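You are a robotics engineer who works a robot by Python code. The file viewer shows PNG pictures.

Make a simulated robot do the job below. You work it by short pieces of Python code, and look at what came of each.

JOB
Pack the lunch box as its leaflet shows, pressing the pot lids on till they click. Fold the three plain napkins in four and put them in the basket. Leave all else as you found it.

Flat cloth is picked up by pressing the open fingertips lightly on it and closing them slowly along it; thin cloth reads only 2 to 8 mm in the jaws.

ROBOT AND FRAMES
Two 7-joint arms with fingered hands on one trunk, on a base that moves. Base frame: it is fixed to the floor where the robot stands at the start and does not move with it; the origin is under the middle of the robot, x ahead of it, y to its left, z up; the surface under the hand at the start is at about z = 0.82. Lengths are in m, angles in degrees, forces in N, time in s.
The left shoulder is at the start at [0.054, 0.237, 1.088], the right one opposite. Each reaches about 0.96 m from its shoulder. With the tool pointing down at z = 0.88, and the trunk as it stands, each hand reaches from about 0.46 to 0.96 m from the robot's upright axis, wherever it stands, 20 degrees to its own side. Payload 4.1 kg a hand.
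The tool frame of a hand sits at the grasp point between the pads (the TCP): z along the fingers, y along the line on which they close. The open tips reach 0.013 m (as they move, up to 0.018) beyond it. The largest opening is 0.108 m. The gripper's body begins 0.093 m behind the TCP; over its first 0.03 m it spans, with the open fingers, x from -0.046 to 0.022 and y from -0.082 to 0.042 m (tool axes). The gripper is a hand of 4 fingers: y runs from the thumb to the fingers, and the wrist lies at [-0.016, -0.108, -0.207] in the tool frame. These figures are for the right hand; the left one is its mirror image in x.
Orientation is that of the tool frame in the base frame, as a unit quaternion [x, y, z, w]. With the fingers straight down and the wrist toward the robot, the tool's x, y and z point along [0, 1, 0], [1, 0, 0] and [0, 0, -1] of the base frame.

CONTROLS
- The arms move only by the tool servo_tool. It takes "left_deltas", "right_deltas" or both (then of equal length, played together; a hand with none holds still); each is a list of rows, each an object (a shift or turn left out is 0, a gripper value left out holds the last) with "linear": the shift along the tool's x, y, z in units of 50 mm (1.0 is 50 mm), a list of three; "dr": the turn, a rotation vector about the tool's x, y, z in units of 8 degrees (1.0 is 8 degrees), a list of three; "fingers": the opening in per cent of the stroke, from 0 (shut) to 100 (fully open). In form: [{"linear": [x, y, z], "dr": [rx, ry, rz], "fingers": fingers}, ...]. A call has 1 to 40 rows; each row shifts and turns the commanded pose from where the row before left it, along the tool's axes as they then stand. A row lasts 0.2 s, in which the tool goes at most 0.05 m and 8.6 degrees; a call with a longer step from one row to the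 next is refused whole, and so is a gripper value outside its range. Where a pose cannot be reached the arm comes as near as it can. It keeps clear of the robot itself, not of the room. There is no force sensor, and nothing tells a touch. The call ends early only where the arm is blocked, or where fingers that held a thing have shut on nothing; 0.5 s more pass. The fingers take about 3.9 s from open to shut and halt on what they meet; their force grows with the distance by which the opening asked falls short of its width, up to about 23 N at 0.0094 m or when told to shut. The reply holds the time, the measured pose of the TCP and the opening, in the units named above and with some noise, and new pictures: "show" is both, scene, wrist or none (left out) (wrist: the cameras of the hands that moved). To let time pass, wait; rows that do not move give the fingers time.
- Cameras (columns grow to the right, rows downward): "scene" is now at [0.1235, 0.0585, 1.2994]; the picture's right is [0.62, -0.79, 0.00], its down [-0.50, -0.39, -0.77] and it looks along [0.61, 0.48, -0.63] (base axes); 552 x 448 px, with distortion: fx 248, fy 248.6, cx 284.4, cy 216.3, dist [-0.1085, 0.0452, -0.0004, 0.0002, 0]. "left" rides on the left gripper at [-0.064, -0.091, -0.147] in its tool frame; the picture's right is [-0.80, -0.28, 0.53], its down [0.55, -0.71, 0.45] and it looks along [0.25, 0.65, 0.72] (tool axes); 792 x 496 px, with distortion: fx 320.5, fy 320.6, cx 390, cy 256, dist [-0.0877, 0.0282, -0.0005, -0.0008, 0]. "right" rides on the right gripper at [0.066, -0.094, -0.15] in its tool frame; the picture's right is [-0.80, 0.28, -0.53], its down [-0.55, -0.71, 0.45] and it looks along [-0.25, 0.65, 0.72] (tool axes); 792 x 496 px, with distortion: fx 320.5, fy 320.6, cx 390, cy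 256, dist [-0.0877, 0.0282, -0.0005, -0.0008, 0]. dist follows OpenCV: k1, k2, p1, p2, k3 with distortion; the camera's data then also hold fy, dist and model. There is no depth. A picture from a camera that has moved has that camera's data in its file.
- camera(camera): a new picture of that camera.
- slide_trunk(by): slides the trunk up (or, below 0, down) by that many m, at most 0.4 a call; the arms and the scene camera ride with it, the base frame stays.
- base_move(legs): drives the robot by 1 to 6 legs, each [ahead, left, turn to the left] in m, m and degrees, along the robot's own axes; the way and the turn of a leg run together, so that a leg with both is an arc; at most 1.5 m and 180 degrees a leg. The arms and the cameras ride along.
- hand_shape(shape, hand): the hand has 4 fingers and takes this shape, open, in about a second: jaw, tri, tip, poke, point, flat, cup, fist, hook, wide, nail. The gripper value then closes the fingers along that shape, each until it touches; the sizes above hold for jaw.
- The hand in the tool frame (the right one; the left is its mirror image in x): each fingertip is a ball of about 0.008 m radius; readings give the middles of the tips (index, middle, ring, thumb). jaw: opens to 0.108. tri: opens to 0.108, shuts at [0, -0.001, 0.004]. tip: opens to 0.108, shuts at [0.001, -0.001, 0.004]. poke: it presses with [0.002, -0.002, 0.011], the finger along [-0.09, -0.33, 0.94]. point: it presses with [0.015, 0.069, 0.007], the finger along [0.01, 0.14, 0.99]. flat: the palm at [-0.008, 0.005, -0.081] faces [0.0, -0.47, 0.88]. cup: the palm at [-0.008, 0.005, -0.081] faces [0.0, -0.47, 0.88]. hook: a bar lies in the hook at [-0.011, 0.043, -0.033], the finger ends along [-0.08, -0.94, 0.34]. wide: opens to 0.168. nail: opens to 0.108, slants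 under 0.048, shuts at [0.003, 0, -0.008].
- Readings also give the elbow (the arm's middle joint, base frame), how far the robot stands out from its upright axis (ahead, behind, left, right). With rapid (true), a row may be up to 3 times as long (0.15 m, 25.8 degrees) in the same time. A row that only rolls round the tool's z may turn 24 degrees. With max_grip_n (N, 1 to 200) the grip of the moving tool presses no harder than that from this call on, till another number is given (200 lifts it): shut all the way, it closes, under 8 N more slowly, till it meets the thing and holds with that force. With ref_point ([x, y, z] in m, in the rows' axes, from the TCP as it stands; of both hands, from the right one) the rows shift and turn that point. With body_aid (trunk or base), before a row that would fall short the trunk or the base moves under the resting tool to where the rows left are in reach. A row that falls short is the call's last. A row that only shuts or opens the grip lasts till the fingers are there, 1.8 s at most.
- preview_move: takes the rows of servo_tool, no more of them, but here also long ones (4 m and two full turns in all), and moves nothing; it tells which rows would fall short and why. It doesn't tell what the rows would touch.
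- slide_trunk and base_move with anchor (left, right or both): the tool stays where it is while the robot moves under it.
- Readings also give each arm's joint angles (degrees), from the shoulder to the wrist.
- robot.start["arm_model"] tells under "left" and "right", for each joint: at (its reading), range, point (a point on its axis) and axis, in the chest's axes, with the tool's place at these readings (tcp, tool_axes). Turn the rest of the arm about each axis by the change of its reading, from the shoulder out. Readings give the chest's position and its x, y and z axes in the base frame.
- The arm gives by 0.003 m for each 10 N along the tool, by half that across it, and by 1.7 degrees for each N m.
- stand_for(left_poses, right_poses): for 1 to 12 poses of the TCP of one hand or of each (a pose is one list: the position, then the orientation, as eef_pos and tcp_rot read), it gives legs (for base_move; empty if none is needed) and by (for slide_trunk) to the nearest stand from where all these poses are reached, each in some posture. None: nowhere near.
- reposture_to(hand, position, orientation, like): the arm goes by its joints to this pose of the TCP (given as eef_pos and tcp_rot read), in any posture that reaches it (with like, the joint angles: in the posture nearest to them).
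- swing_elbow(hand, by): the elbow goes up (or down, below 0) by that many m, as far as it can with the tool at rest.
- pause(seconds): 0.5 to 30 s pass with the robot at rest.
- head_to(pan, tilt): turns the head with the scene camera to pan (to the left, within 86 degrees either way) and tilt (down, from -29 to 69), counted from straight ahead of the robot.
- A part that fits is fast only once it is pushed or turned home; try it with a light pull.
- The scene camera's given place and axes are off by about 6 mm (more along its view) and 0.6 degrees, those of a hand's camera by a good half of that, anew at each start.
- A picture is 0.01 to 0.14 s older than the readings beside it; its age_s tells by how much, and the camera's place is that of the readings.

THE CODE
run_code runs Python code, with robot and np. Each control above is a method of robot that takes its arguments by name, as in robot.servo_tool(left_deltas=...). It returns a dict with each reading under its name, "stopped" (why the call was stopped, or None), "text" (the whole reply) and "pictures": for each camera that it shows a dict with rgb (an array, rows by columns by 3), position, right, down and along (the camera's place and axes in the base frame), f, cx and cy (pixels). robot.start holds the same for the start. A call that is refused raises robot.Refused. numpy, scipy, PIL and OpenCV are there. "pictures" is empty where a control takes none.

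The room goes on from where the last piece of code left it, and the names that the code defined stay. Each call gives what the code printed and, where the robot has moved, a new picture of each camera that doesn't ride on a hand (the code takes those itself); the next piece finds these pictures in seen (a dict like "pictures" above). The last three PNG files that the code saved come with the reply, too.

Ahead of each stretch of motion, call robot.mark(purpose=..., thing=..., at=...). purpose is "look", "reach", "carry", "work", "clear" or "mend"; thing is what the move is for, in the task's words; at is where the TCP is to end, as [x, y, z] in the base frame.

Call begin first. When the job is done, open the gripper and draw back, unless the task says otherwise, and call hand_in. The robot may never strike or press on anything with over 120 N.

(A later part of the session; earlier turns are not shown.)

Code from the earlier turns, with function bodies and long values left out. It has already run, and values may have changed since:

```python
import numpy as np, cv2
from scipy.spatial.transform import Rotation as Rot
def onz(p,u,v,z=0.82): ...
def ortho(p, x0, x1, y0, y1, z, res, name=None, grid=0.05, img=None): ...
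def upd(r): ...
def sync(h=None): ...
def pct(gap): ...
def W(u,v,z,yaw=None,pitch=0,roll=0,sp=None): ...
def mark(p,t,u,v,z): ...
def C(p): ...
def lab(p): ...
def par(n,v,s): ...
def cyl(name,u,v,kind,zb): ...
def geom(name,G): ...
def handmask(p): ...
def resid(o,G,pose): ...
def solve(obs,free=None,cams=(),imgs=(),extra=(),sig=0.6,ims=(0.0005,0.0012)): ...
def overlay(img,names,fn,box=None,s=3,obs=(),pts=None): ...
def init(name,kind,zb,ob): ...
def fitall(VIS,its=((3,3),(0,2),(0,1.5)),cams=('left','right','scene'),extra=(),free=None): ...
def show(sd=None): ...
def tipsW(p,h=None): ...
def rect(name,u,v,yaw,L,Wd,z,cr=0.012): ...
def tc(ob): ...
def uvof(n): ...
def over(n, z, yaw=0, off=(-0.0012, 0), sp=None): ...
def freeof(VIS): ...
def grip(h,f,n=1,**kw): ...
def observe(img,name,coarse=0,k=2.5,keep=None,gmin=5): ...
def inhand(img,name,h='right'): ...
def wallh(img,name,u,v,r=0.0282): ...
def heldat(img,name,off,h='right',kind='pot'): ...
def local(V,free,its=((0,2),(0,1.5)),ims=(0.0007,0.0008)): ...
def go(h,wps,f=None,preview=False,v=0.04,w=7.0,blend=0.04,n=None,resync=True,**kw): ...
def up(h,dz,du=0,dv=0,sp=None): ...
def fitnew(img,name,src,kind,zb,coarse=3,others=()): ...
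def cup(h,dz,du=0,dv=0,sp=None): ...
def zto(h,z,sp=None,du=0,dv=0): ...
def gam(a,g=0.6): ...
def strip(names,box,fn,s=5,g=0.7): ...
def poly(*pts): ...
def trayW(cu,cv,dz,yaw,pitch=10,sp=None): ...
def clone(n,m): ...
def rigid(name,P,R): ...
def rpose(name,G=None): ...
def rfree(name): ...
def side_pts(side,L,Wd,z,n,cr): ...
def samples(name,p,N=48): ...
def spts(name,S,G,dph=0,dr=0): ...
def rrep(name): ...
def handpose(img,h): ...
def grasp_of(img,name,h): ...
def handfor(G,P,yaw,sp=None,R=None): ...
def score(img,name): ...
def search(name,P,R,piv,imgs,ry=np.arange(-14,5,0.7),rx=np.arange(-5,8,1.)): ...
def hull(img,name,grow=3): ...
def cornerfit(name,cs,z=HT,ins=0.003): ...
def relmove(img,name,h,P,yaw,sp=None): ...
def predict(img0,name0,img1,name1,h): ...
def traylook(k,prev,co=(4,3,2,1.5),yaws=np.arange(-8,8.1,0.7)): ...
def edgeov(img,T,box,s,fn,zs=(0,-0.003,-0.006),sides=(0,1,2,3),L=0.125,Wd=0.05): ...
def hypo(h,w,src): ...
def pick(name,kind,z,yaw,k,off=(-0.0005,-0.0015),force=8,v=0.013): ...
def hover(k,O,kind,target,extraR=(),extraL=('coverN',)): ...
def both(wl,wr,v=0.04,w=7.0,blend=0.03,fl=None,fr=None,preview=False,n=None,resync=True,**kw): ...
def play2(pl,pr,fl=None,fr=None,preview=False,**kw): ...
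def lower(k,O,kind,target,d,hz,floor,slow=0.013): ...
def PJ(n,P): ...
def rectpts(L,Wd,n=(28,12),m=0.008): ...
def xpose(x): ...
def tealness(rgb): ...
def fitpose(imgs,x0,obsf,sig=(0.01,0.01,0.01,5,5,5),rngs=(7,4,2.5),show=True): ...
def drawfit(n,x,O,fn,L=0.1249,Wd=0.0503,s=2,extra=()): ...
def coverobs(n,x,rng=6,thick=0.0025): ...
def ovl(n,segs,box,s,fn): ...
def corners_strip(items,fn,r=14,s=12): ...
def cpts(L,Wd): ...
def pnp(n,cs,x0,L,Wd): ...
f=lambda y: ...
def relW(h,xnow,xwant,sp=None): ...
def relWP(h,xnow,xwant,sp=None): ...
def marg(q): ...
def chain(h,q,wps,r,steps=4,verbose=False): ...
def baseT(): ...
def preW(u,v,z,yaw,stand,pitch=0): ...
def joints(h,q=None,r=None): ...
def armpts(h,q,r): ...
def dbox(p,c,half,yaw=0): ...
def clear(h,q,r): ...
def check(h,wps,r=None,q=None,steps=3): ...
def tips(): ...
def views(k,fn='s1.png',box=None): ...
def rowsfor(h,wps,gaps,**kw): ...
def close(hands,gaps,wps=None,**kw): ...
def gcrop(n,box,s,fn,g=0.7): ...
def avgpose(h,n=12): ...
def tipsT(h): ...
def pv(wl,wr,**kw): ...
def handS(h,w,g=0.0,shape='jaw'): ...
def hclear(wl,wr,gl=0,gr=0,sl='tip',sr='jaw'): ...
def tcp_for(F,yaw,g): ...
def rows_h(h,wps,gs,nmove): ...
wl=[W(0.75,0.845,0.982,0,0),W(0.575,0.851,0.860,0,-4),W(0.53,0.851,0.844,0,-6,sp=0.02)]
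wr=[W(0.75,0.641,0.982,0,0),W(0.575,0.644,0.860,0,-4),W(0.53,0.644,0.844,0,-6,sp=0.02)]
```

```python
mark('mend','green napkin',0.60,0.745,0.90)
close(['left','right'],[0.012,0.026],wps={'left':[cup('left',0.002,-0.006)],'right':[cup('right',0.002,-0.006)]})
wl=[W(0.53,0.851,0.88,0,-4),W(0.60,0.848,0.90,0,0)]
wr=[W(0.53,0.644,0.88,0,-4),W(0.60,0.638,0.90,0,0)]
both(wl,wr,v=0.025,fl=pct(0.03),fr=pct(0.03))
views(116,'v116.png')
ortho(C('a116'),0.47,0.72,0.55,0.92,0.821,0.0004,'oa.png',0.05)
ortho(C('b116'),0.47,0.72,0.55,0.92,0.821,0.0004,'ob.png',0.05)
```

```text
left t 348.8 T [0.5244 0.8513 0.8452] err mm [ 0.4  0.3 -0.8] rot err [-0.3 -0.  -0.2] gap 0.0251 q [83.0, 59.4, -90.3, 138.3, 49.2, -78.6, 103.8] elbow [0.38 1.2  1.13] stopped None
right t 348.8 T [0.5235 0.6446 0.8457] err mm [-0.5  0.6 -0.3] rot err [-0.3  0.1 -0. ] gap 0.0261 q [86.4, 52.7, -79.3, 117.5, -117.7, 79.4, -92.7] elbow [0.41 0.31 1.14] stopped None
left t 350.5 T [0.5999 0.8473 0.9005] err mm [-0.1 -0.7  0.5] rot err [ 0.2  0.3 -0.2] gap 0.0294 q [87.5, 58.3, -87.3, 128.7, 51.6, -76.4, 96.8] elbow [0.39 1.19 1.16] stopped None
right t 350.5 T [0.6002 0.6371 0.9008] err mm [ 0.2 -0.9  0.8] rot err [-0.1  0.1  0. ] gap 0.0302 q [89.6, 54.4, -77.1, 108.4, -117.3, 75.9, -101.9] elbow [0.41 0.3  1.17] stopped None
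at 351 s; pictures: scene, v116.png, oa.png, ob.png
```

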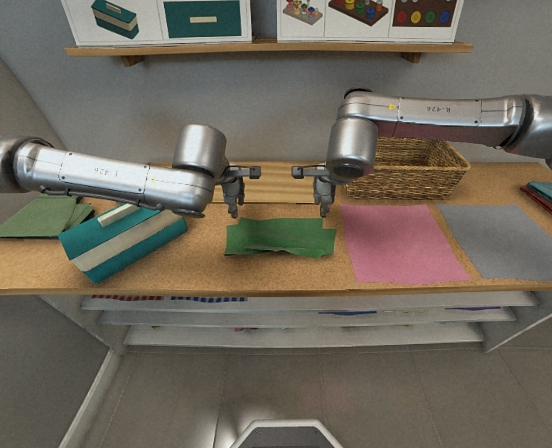

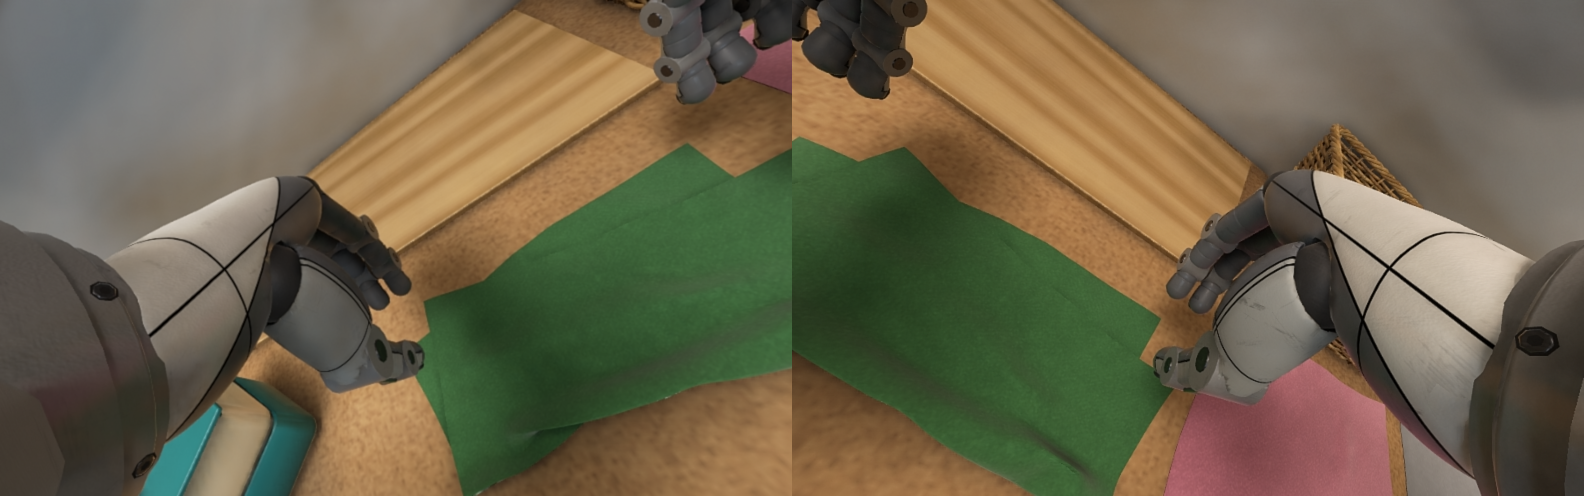

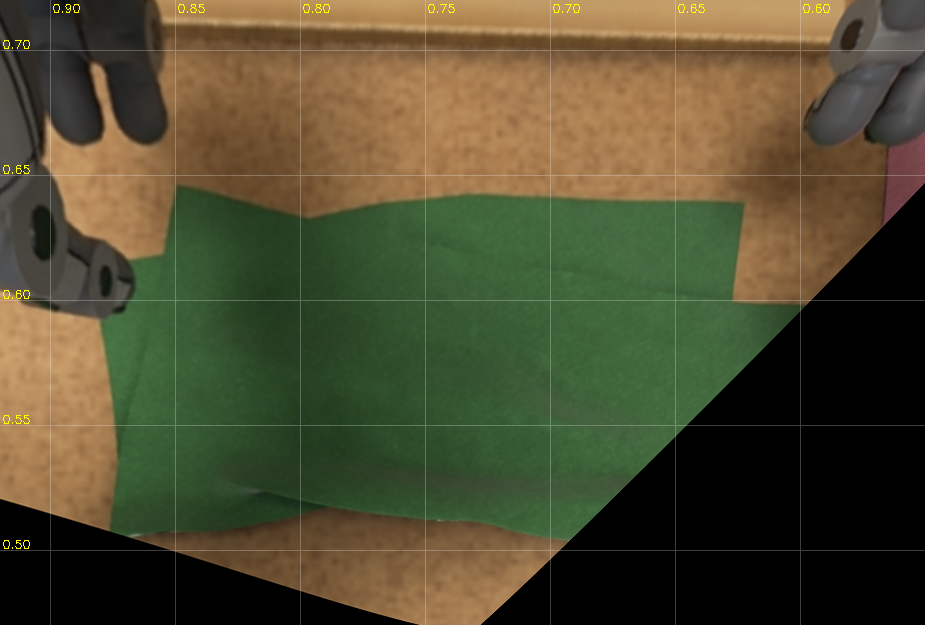

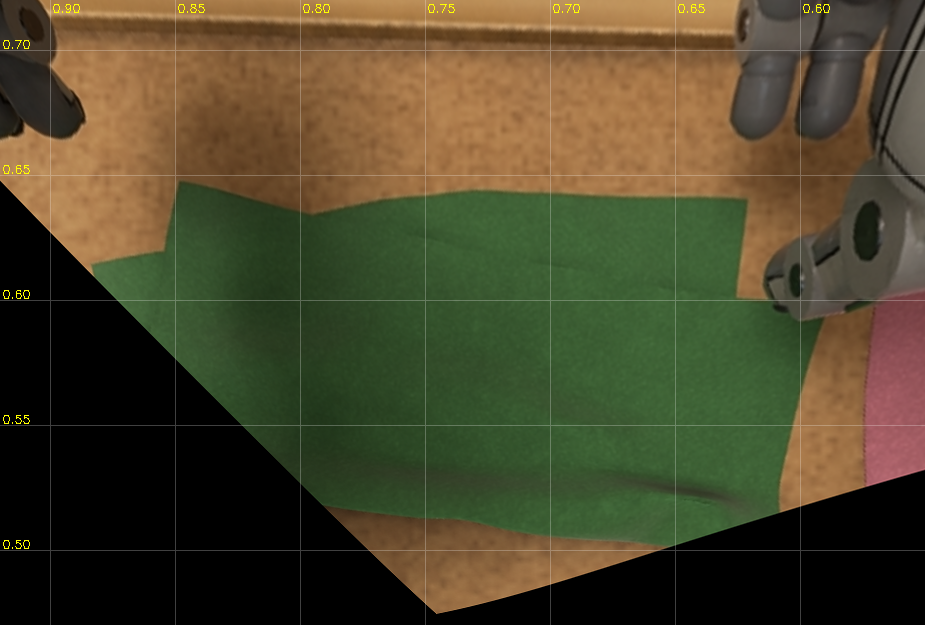

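```python
gcrop('s116',(210,205,350,275),8,'c1.png',0.7)
gcrop('a116',(420,300,792,496),3,'c2.png',0.55)
gcrop('b116',(0,280,400,496),3,'c3.png',0.55)
```

```text
at 351 s; pictures: c1.png, c2.png, c3.png
```

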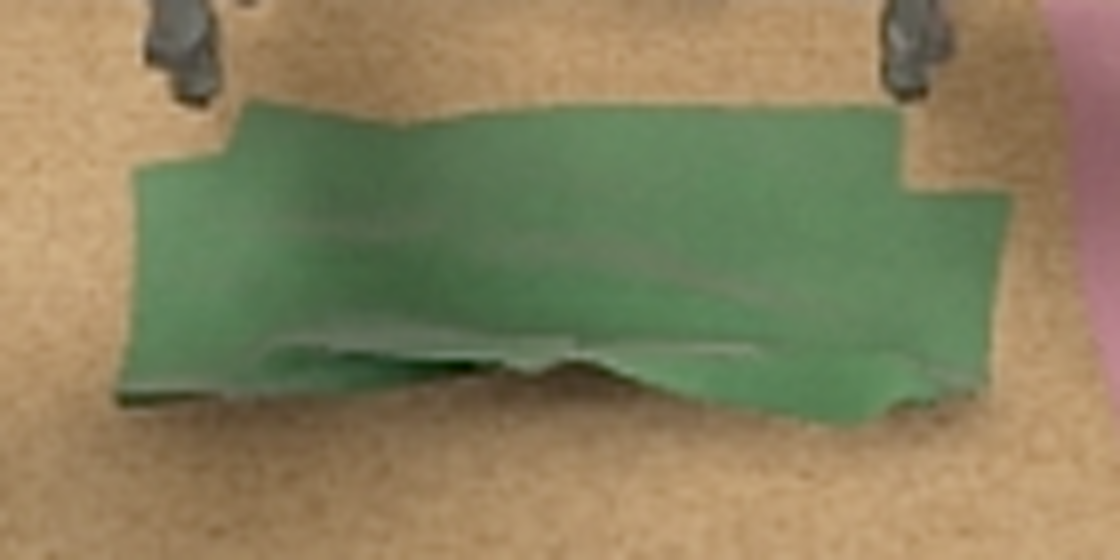

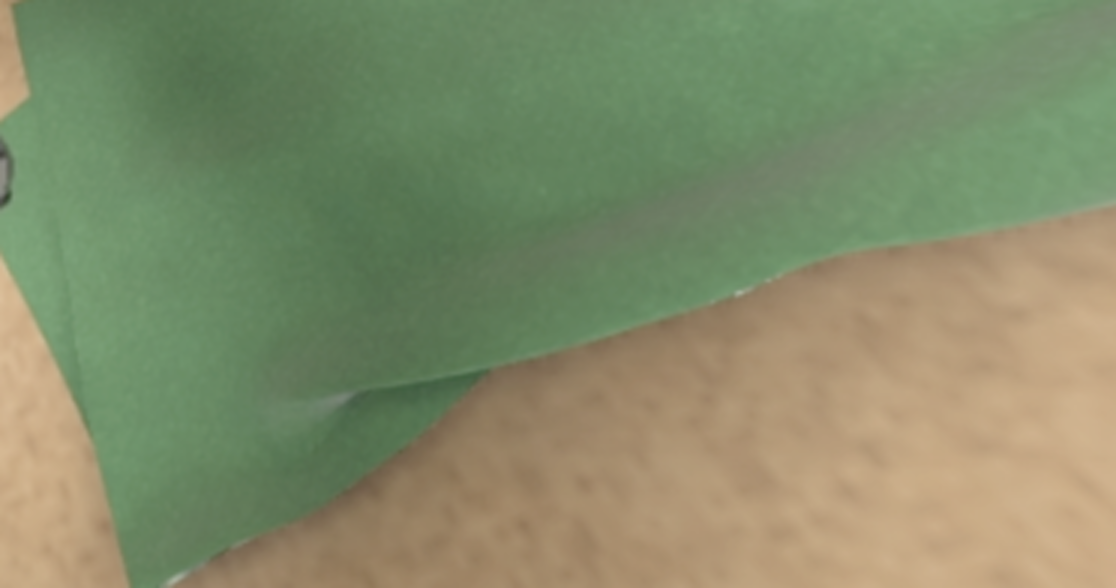

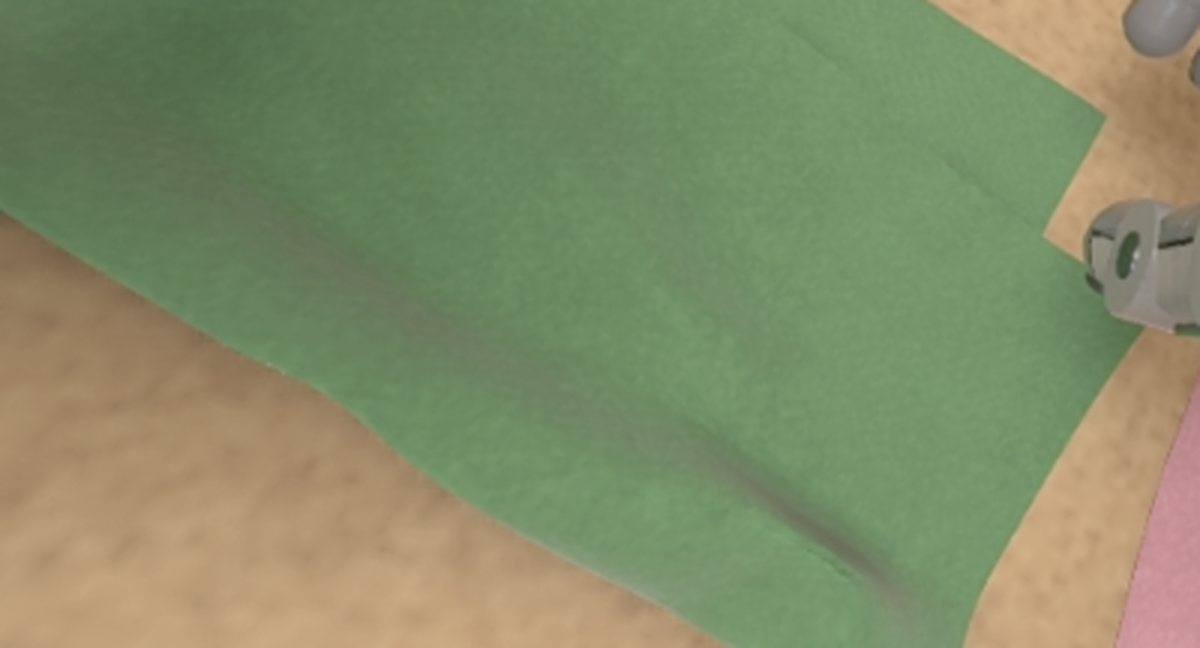

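```python
PL=(0.611,0.829); PR=(0.571,0.625)
def rig(p,a0,a1,th):
    return np.array(a1)+Rot.from_euler('z',th,degrees=True).apply([p[0]-a0[0],p[1]-a0[1],0])[:2]
QL=rig(PL,(0.6225,0.7185),(0.622,0.7515),16.2); QR=rig(PR,(0.6225,0.7185),(0.622,0.7515),16.2); print(QL,QR)
for yl in (-20,-30):
  wl=[W(*PL,0.831,yl,0),W(0.54,0.835,0.92,yl+5,-4),W(0.50,0.845,0.955,yl+12,-8),W(0.495,0.845,0.92,yl+16,-8),W(0.54,0.85,0.87,yl+16,-4),W(*QL,0.836,yl+16,0)]
  check('left',wl)
wr=[W(*PR,0.831,-11,0),W(0.53,0.63,0.92,-5,-4),W(0.52,0.64,0.955,0,-8),W(0.515,0.64,0.92,5,-8),W(0.56,0.645,0.87,5,-4),W(*QR,0.836,5,0)]
check('right',wr)
print([hclear(a,b,0.03,0.03,'jaw','jaw') for a,b in zip(wl,wr)])
```

```text
[0.58012811 0.85440405] [0.59863054 0.6473445 ]
left [0.611 0.829 0.831] marg 21 err 0.0 elbow [0.39 1.19 1.11] {}
left [0.54  0.835 0.92 ] marg 7 err 0.0 elbow [0.37 1.2  1.18] {}
left [0.5   0.845 0.955] marg 2 err 0.0 elbow [0.36 1.21 1.22] {}
left [0.495 0.845 0.92 ] marg 1 err 0.0 elbow [0.37 1.2  1.2 ] {}
left [0.54 0.85 0.87] marg 7 err 0.0 elbow [0.38 1.2  1.15] {}
left [0.58  0.854 0.836] marg 14 err 0.0 elbow [0.39 1.2  1.12] {}
left [0.611 0.829 0.831] marg 22 err 0.0 elbow [0.39 1.2  1.12] {}
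left [0.54  0.835 0.92 ] marg 8 err 0.0 elbow [0.36 1.21 1.19] {}
left [0.5   0.845 0.955] marg 3 err 0.0 elbow [0.35 1.21 1.22] {}
left [0.495 0.845 0.92 ] marg 1 err 0.0 elbow [0.36 1.21 1.2 ] {}
left [0.54 0.85 0.87] marg 7 err 0.0 elbow [0.37 1.21 1.16] {}
left [0.58  0.854 0.836] marg 14 err 0.0 elbow [0.38 1.21 1.13] {}
right [0.571 0.625 0.831] marg 31 err 0.0 elbow [0.42 0.31 1.13] {}
right [0.53 0.63 0.92] marg 26 err 0.0 elbow [0.4  0.29 1.18] {}
right [0.52  0.64  0.955] marg 29 err 0.0 elbow [0.4  0.3  1.19] {}
right [0.515 0.64  0.92 ] marg 27 err 0.0 elbow [0.4  0.29 1.18] {}
right [0.56  0.645 0.87 ] marg 32 err 0.0 elbow [0.41 0.3  1.14] {}
right [0.599 0.647 0.836] marg 36 err 0.0 elbow [0.42 0.31 1.12] {}
[(0.062, 0, 0), (0.06, 0, 0), (0.056, 0, 0), (0.053, 0, 0), (0.057, 0, 0), (0.062, 0, 0)]
at 351 s; pictures: none, as the robot has not moved
```

```python
PL=(0.607,0.829); PR=(0.567,0.626)
mark('mend','green napkin',0.587,0.73,0.832)
r=upd(robot.base_move(legs=[[-0.04,0,0]])); sync(); print(baseT())
wl=[W(0.60,0.831,0.86,-10,0),W(*PL,0.845,-10.6,0,sp=0.012),W(*PL,0.832,-10.6,0,sp=0.005)]
wr=[W(0.566,0.627,0.86,-10,0),W(*PR,0.845,-10.6,0,sp=0.012),W(*PR,0.832,-10.6,0,sp=0.005)]
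assert hclear(wl[0],wr[0],0.03,0.03,'jaw','jaw')[0]>0.01
both(wl,wr,v=0.025,fl=pct(0.032),fr=pct(0.032))
print(tipsT('left'));print(tipsT('right'))
views(117,'v117.png')
```

```text
(np.float64(-0.05020409110832641), np.float64(0.7299072812597411), 0.5)
left t 354.1 T [0.6062 0.8286 0.8341] err mm [-0.8 -0.4  2.1] rot err [0.  0.  0.2] gap 0.0316 q [81.2, 53.2, -90.1, 117.0, 44.5, -63.4, 85.6] elbow [0.36 1.17 1.11] stopped None
right t 354.1 T [0.5665 0.626  0.8339] err mm [-0.5 -0.   1.9] rot err [ 0.2 -0.1  0.2] gap 0.0328 q [84.7, 50.3, -80.4, 106.9, -125.2, 79.2, -89.3] elbow [0.38 0.32 1.13] stopped None
[[0.6282 0.8156 0.8296]
 [0.6315 0.8344 0.8305]
 [0.6348 0.8504 0.8346]
 [0.582  0.8354 0.8312]]
[[0.5924 0.6304 0.8289]
 [0.5876 0.6117 0.8298]
 [0.5849 0.5944 0.8352]
 [0.5428 0.6291 0.8308]]
at 354 s; pictures: scene, v117.png
```

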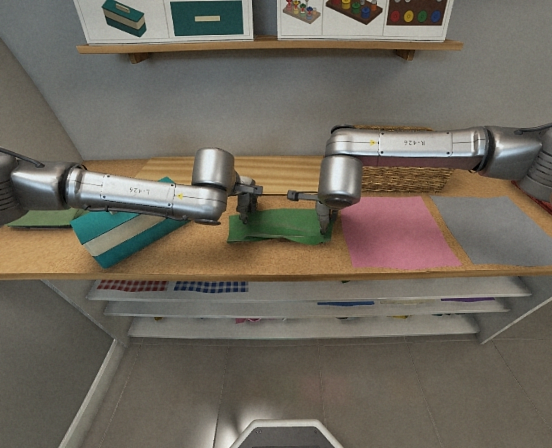

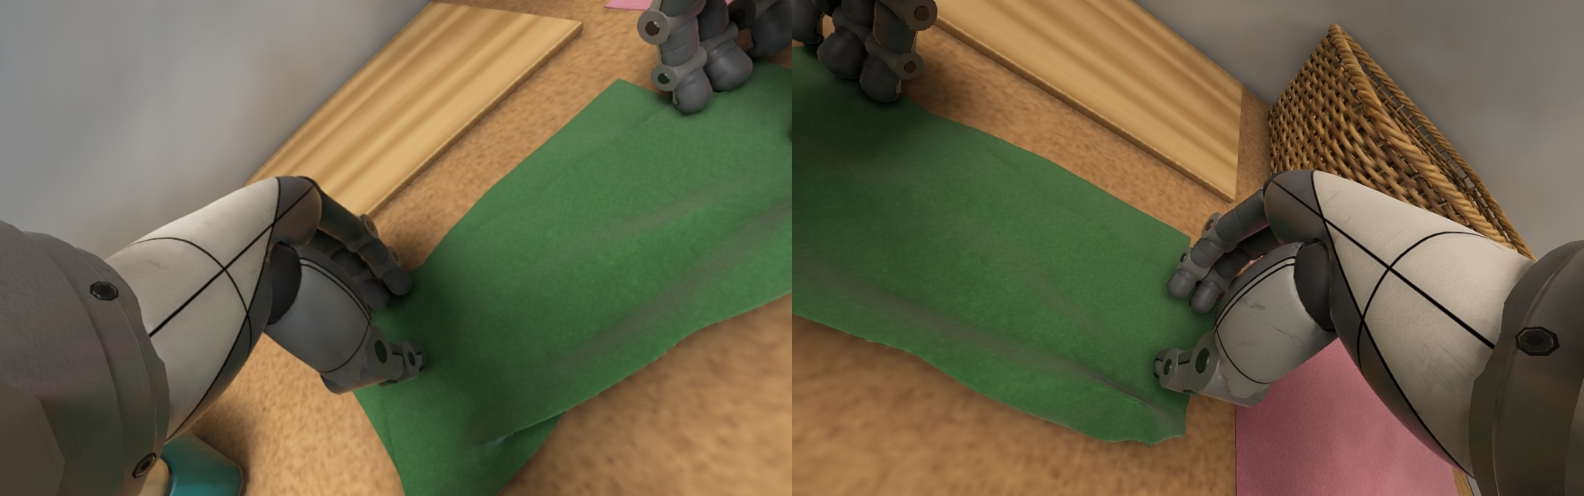

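```python
close(['left','right'],[0.028,0.024,0.020,0.016,0.012,0.008,0.004,0,0],wps={'left':[cup('left',-0.0008,-0.006,0.001)],'right':[cup('right',-0.0008)]})
for h in('left','right'):
    t=tipsT(h); print(t, np.linalg.norm(t[:2]-t[3],axis=1))
views(118,'v118.png')
strip(['a118','b118'],(300,230,480,390),'c1.png',4)
```

```text
left t 358.5 T [0.6014 0.8298 0.8345] err mm [ 0.4 -0.2  3.3] rot err [0.  0.  0.2] gap 0.0 q [81.0, 53.6, -90.0, 118.0, 44.2, -63.8, 86.0] elbow [0.36 1.17 1.11] stopped None
right t 358.5 T [0.5666 0.6263 0.8336] err mm [-0.4  0.3  2.4] rot err [ 0.2 -0.2  0.2] gap 0.0039 q [84.7, 50.3, -80.4, 106.9, -125.3, 79.2, -89.2] elbow [0.38 0.32 1.13] stopped None
[[0.6034 0.82   0.8295]
 [0.6064 0.8388 0.8303]
 [0.6068 0.8562 0.8343]
 [0.5968 0.8295 0.8301]] [0.01158318 0.0133675 ]
[[0.576  0.6319 0.8292]
 [0.5741 0.6151 0.8293]
 [0.567  0.5991 0.8336]
 [0.5618 0.6296 0.832 ]] [0.01465503 0.01920495]
at 359 s; pictures: scene, v118.png, c1.png
```

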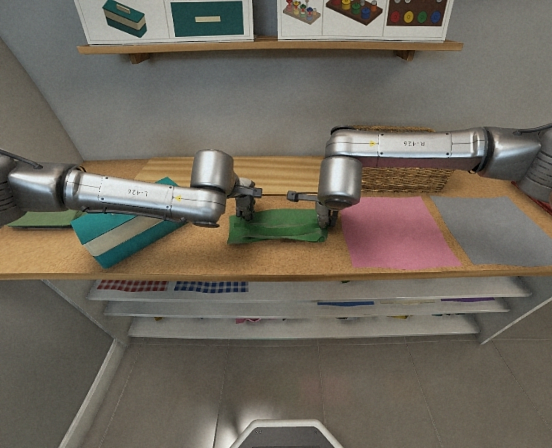

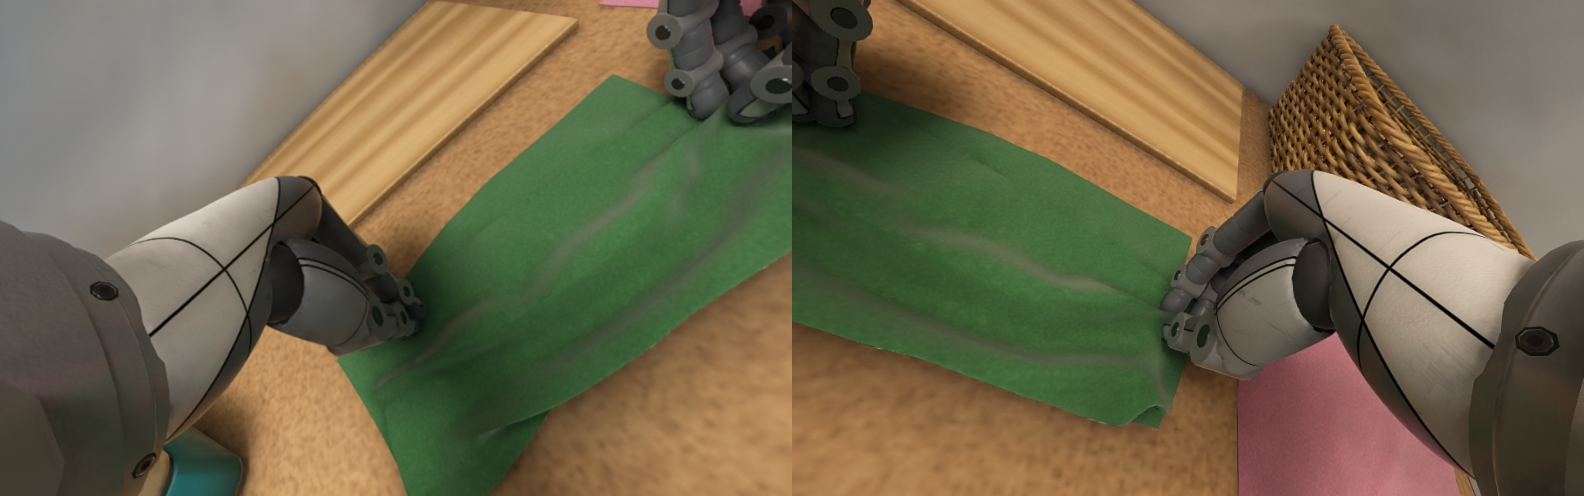

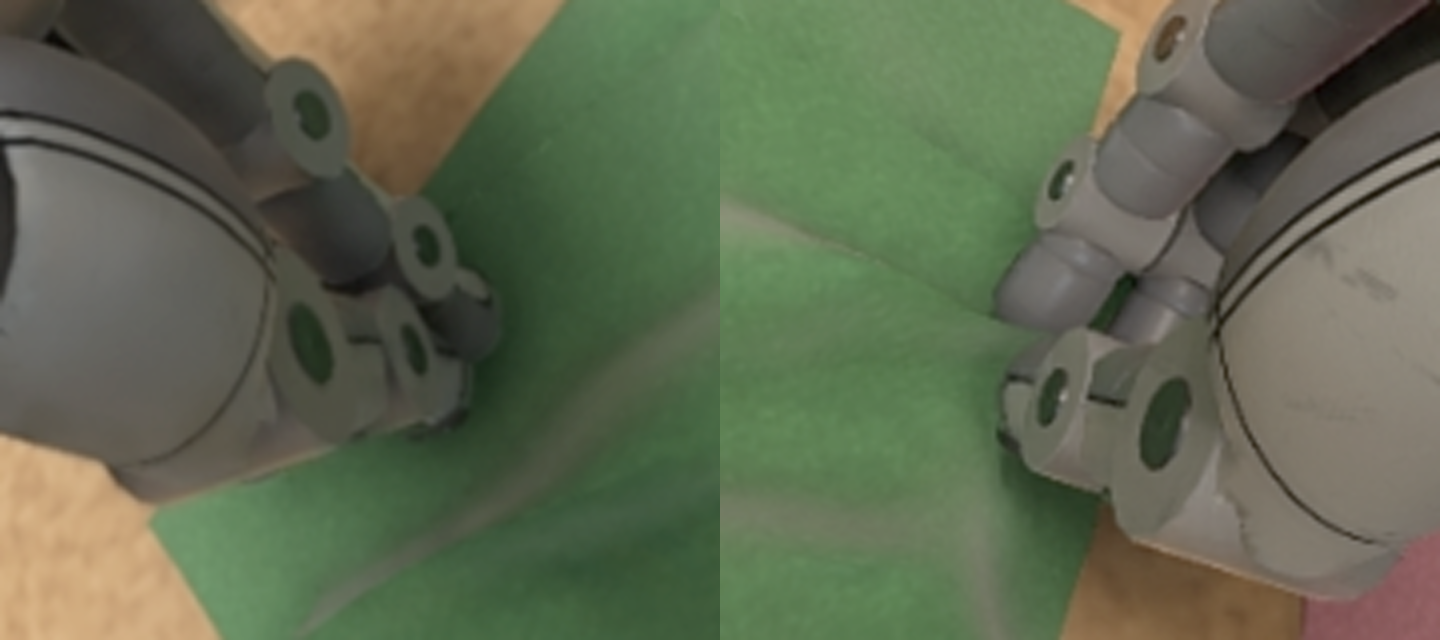

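```python
go('left',[W(0.595,0.831,0.86,-10.6,0)],v=0.015,f=pct(0.042))
views(119,'v119.png')
ortho(C('a119'),0.47,0.72,0.55,0.92,0.821,0.0004,'oa.png',0.05)
ortho(C('b119'),0.47,0.72,0.55,0.92,0.821,0.0004,'ob.png',0.05)
```

```text
left t 359.9 T [0.5939 0.8308 0.8576] err mm [-1.1 -0.2 -2.4] rot err [-0.  -0.3 -0.3] gap 0.039 q [82.7, 55.2, -88.7, 120.5, 46.4, -65.2, 85.4] elbow [0.36 1.18 1.12] stopped None
at 360 s; pictures: scene, v119.png, oa.png, ob.png
```

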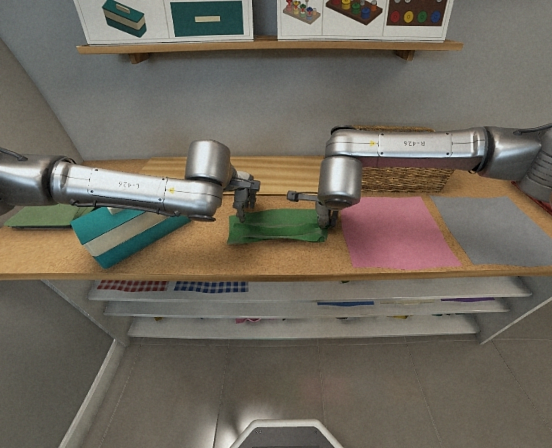

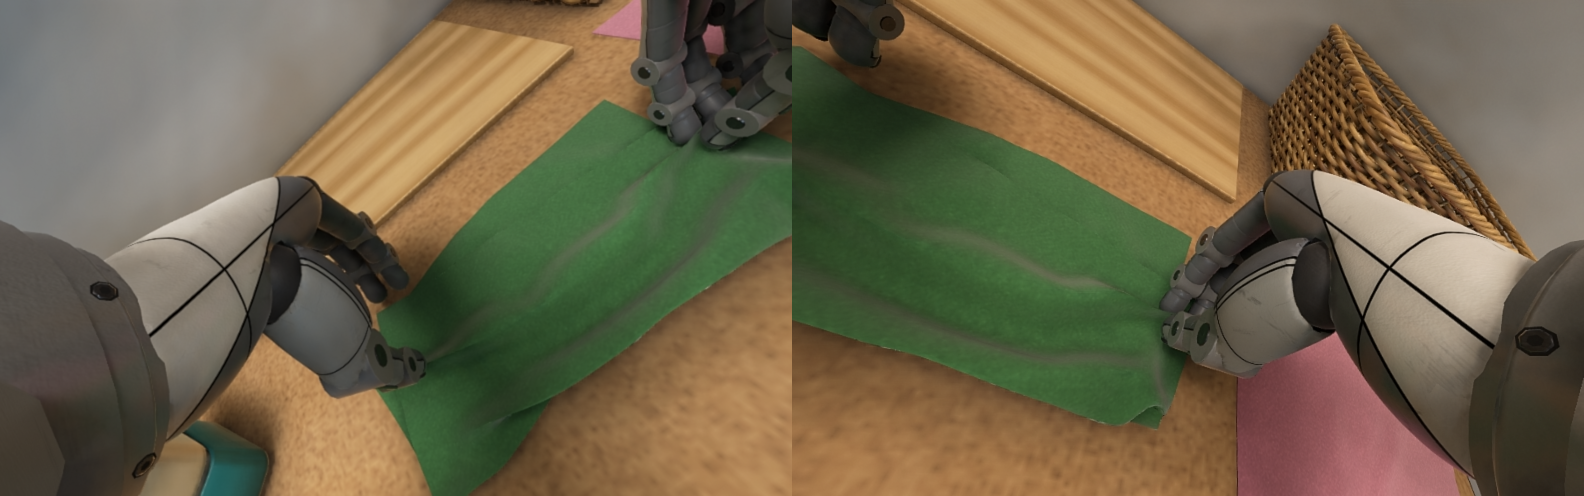

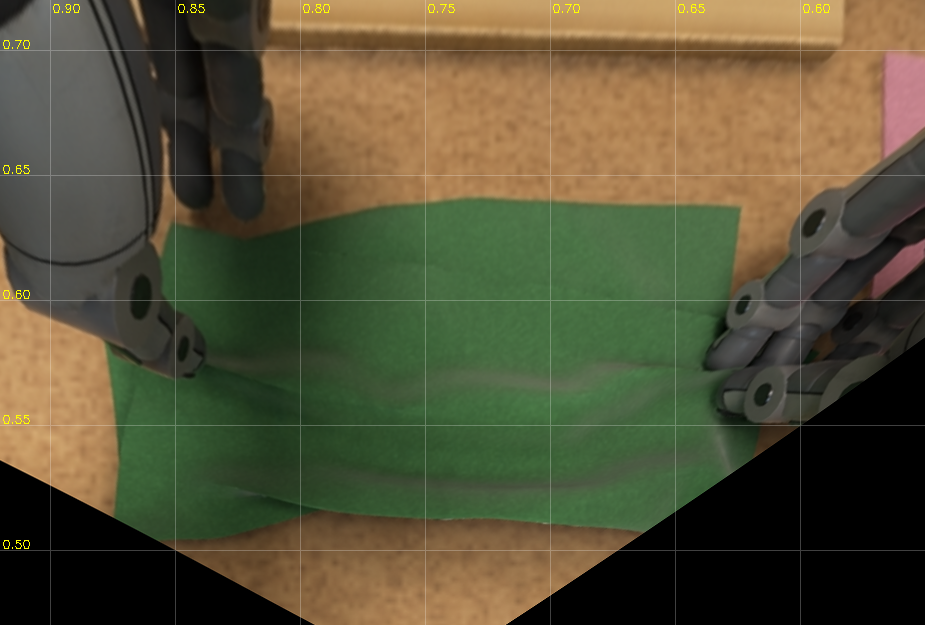

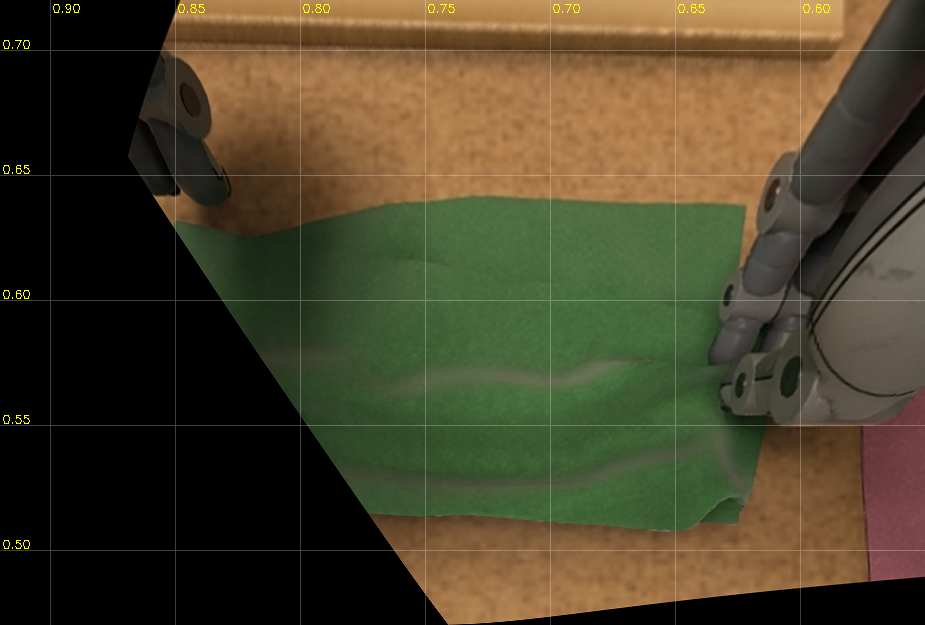

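```python
go('left',[W(0.58,0.833,0.846,-10.6,1),W(0.58,0.833,0.8325,-10.6,1,sp=0.005)],v=0.012,f=pct(0.044))
print(tipsT('left'))
close(['left'],[0.040,0.036,0.032,0.028,0.024,0.020,0.016,0.012,0.008,0.004,0,0])
t=tipsT('left'); print(t, np.linalg.norm(t[:2]-t[3],axis=1))
views(120,'v120.png')
```

```text
left t 361.6 T [0.5798 0.8328 0.8341] err mm [-0.2 -0.2  1.6] rot err [0.2 0.2 0.2] gap 0.0425 q [79.6, 54.9, -90.3, 122.2, 40.7, -65.7, 88.8] elbow [0.36 1.18 1.11] stopped None
[[0.606  0.8187 0.8312]
 [0.6111 0.8375 0.8302]
 [0.6142 0.8538 0.8342]
 [0.5507 0.8408 0.8305]]
left t 364.7 T [0.5798 0.8333 0.8333] err mm [-0.2  0.3  0.8] rot err [0.1 0.3 0.2] gap 0.0073 q [79.5, 54.9, -90.3, 122.2, 40.6, -65.7, 88.8] elbow [0.36 1.18 1.11] stopped None
[[0.5887 0.8223 0.8295]
 [0.5911 0.8414 0.8304]
 [0.5909 0.8594 0.8328]
 [0.5779 0.8316 0.8331]] [0.0147     0.01666043]
at 365 s; pictures: scene, v120.png
```

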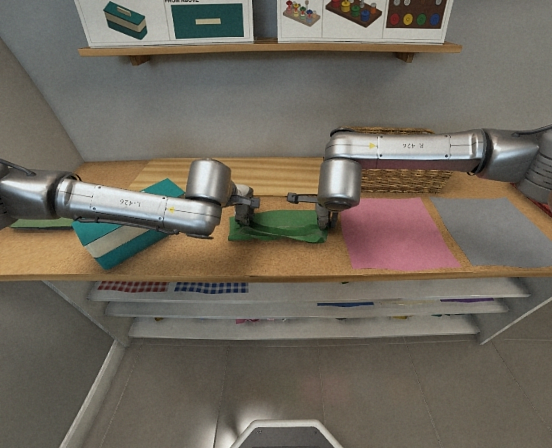

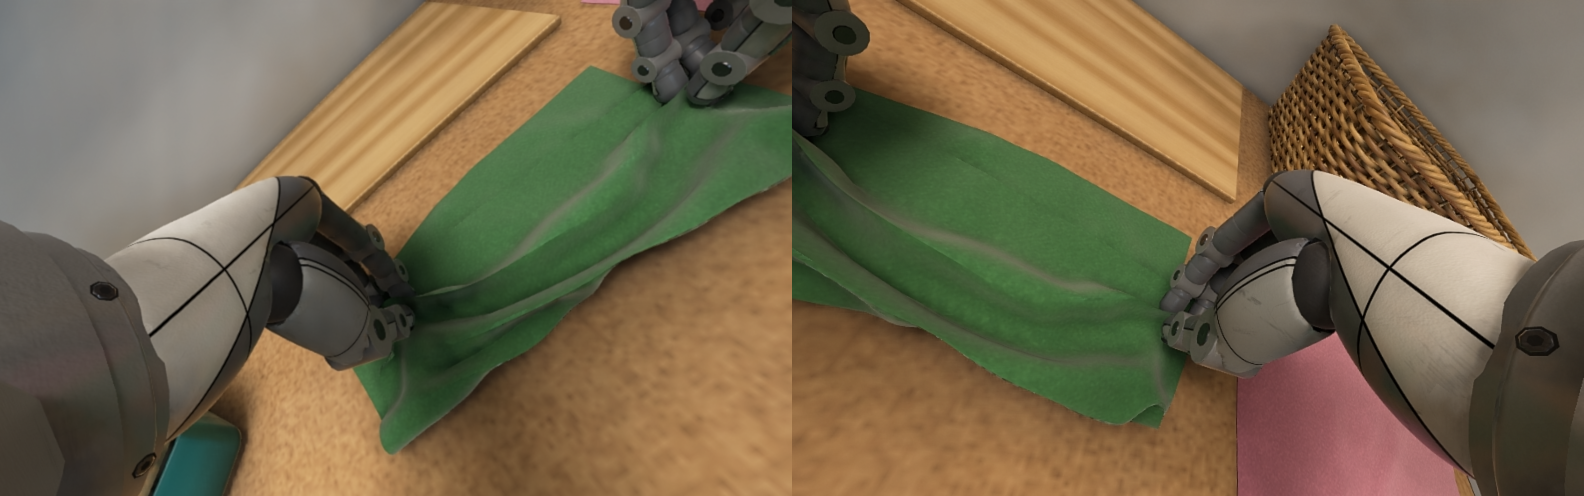

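```python
wl=[W(0.572,0.835,0.855,-8,0,sp=0.012),W(0.535,0.848,0.912,3,-4)]
wr=[W(0.564,0.628,0.86,-8,0,sp=0.014),W(0.553,0.640,0.945,3,-4)]
for a,b in zip(wl,wr): assert hclear(a,b,0,0,'jaw','jaw')[0]>0.008
mark('mend','green napkin',0.545,0.745,0.93)
both(wl,wr,v=0.02)
views(121,'v121.png')
gcrop('s121',(210,170,350,265),7,'c1.png',0.7)
```

```text
left t 366.8 T [0.5359 0.8481 0.9107] err mm [ 0.9  0.1 -1.3] rot err [ 0.1  0.1 -0.1] gap 0.0068 q [88.5, 58.8, -85.5, 131.0, 57.9, -79.7, 99.2] elbow [0.35 1.19 1.17] stopped None
right t 366.8 T [0.5536 0.6404 0.9437] err mm [ 0.6  0.4 -1.3] rot err [-0.1  0.1 -0. ] gap 0.0024 q [92.1, 55.4, -74.7, 105.2, -108.5, 76.9, -110.0] elbow [0.36 0.3  1.19] stopped None
at 367 s; pictures: scene, v121.png, c1.png
```

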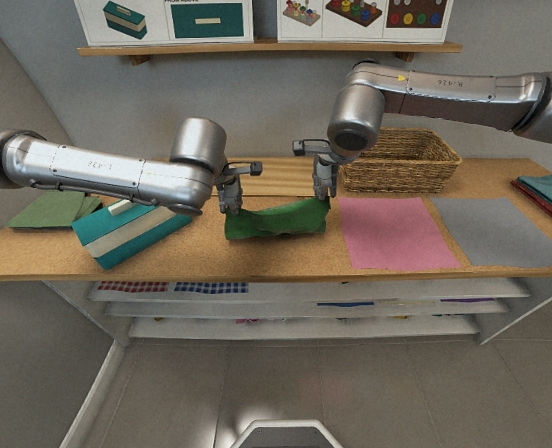

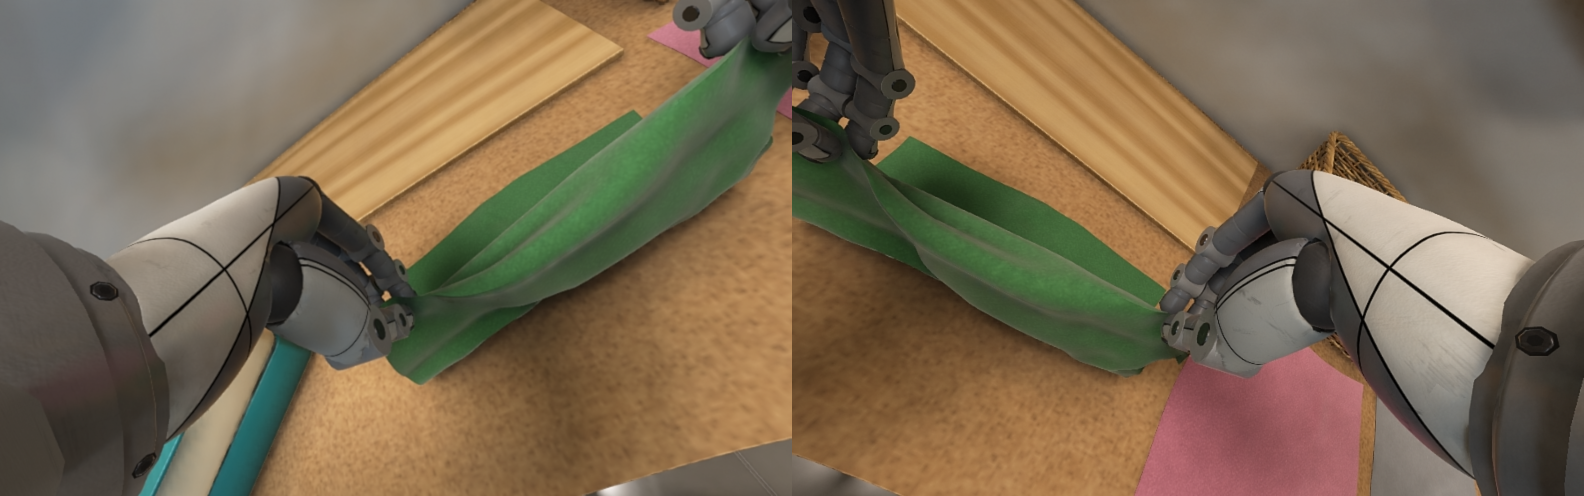

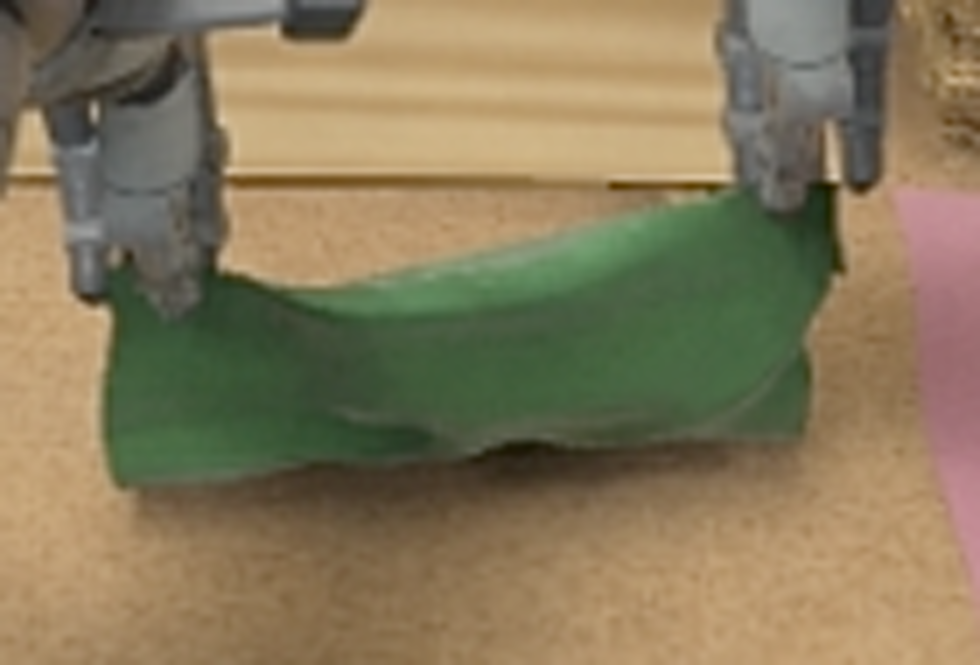

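```python
print(onz(C('b121'),119,137,0.82),onz(C('a121'),636,110,0.82))
wl=[W(0.478,0.846,0.885,3,-8),W(0.49,0.846,0.858,4,-6),W(0.527,0.848,0.843,5,-1,sp=0.012)]
wr=[W(0.485,0.636,0.918,3,-8),W(0.512,0.637,0.882,4,-6),W(0.575,0.641,0.843,5,-1,sp=0.02)]
check('left',wl)
for a,b in zip(wl,wr): assert hclear(a,b,0,0,'jaw','jaw')[0]>0.008
mark('mend','green napkin',0.55,0.745,0.843)
both(wl,wr,v=0.02)
views(122,'v122.png')
ortho(C('a122'),0.44,0.69,0.55,0.92,0.821,0.0004,'oa.png',0.05)
ortho(C('b122'),0.44,0.69,0.55,0.92,0.821,0.0004,'ob.png',0.05)
```

```text
[0.61536269 0.88342629 0.82      ] [0.63525677 0.62158618 0.82      ]
left [0.478 0.846 0.885] marg 5 err 0.0 elbow [0.35 1.19 1.16] {}
left [0.49  0.846 0.858] marg 7 err 0.0 elbow [0.35 1.19 1.14] {}
left [0.527 0.848 0.843] marg 12 err 0.0 elbow [0.36 1.18 1.12] {}
left t 370.1 T [0.5273 0.8478 0.8434] err mm [ 0.3 -0.2  0.4] rot err [-0.4 -0.1 -0.1] gap 0.001 q [80.1, 55.7, -90.2, 132.1, 42.6, -81.1, 106.9] elbow [0.35 1.19 1.12] stopped None
right t 370.1 T [0.5749 0.6401 0.8422] err mm [-0.1 -0.9 -0.8] rot err [-0.3  0.  -0.2] gap 0.0024 q [83.4, 51.6, -79.0, 104.3, -122.3, 69.2, -106.6] elbow [0.38 0.31 1.13] stopped None
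at 370 s; pictures: scene, v122.png, oa.png, ob.png
```

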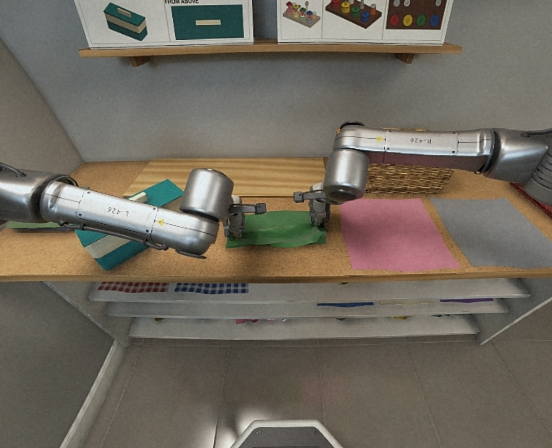

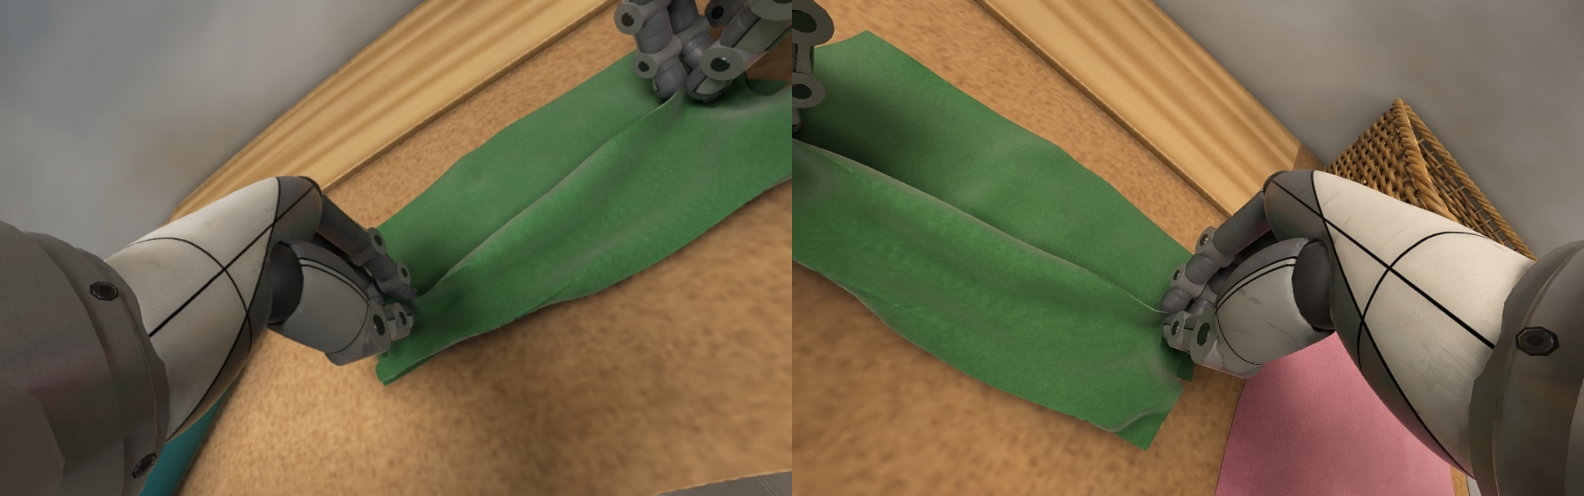

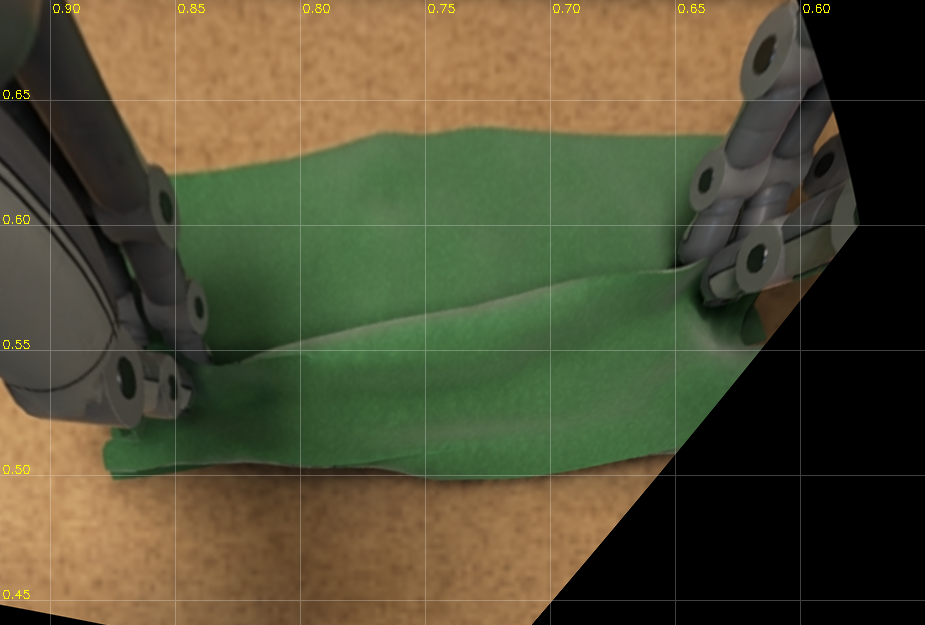

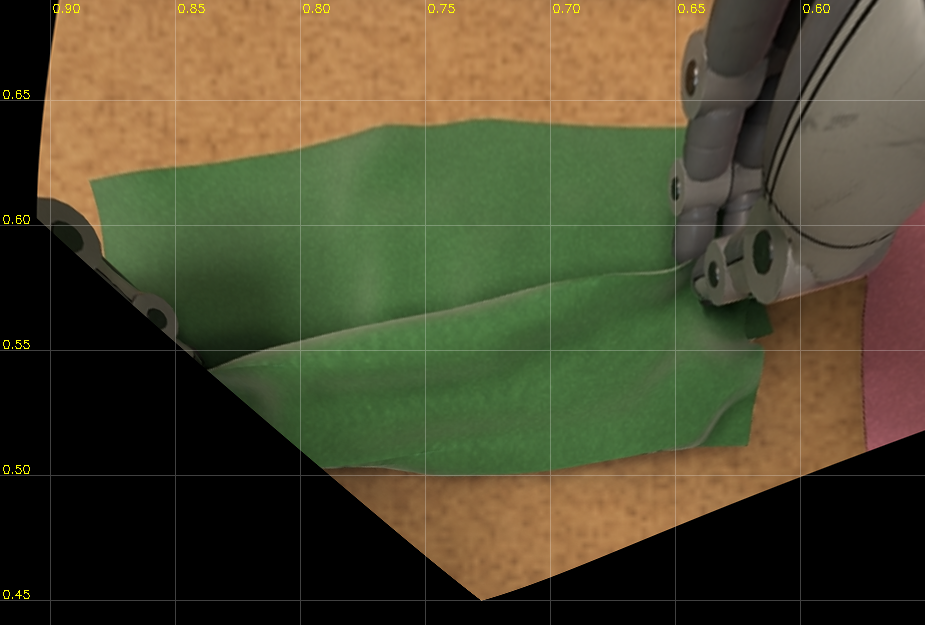

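```python
wl=[W(0.535,0.848,0.884,5,4),W(0.572,0.851,0.886,5,12)]
wr=[W(0.578,0.641,0.88,5,4),W(0.608,0.644,0.88,5,12)]
check('left',wl)
for a,b in zip(wl,wr): assert hclear(a,b,0,0,'jaw','jaw')[0]>0.008
mark('mend','green napkin',0.59,0.745,0.883)
both(wl,wr,v=0.018,blend=0.015)
views(123,'v123.png')
gcrop('s123',(210,170,350,265),7,'c1.png',0.7)
```

```text
left [0.535 0.848 0.884] marg 10 err 0.0 elbow [0.35 1.19 1.14] {}
left [0.572 0.851 0.886] marg 14 err 0.0 elbow [0.36 1.18 1.13] {}
left t 372.1 T [0.5711 0.8516 0.8859] err mm [-0.9  0.6 -0.1] rot err [0.1 0.2 0.3] gap 0.001 q [80.9, 55.6, -90.0, 130.6, 31.4, -84.5, 107.4] elbow [0.36 1.18 1.12] stopped None
right t 372.1 T [0.6076 0.645  0.8805] err mm [-0.4  1.   0.5] rot err [ 0.4 -0.1  0.2] gap 0.0025 q [84.6, 52.9, -77.5, 108.7, -134.8, 68.9, -99.9] elbow [0.37 0.3  1.14] stopped None
at 372 s; pictures: scene, v123.png, c1.png
```

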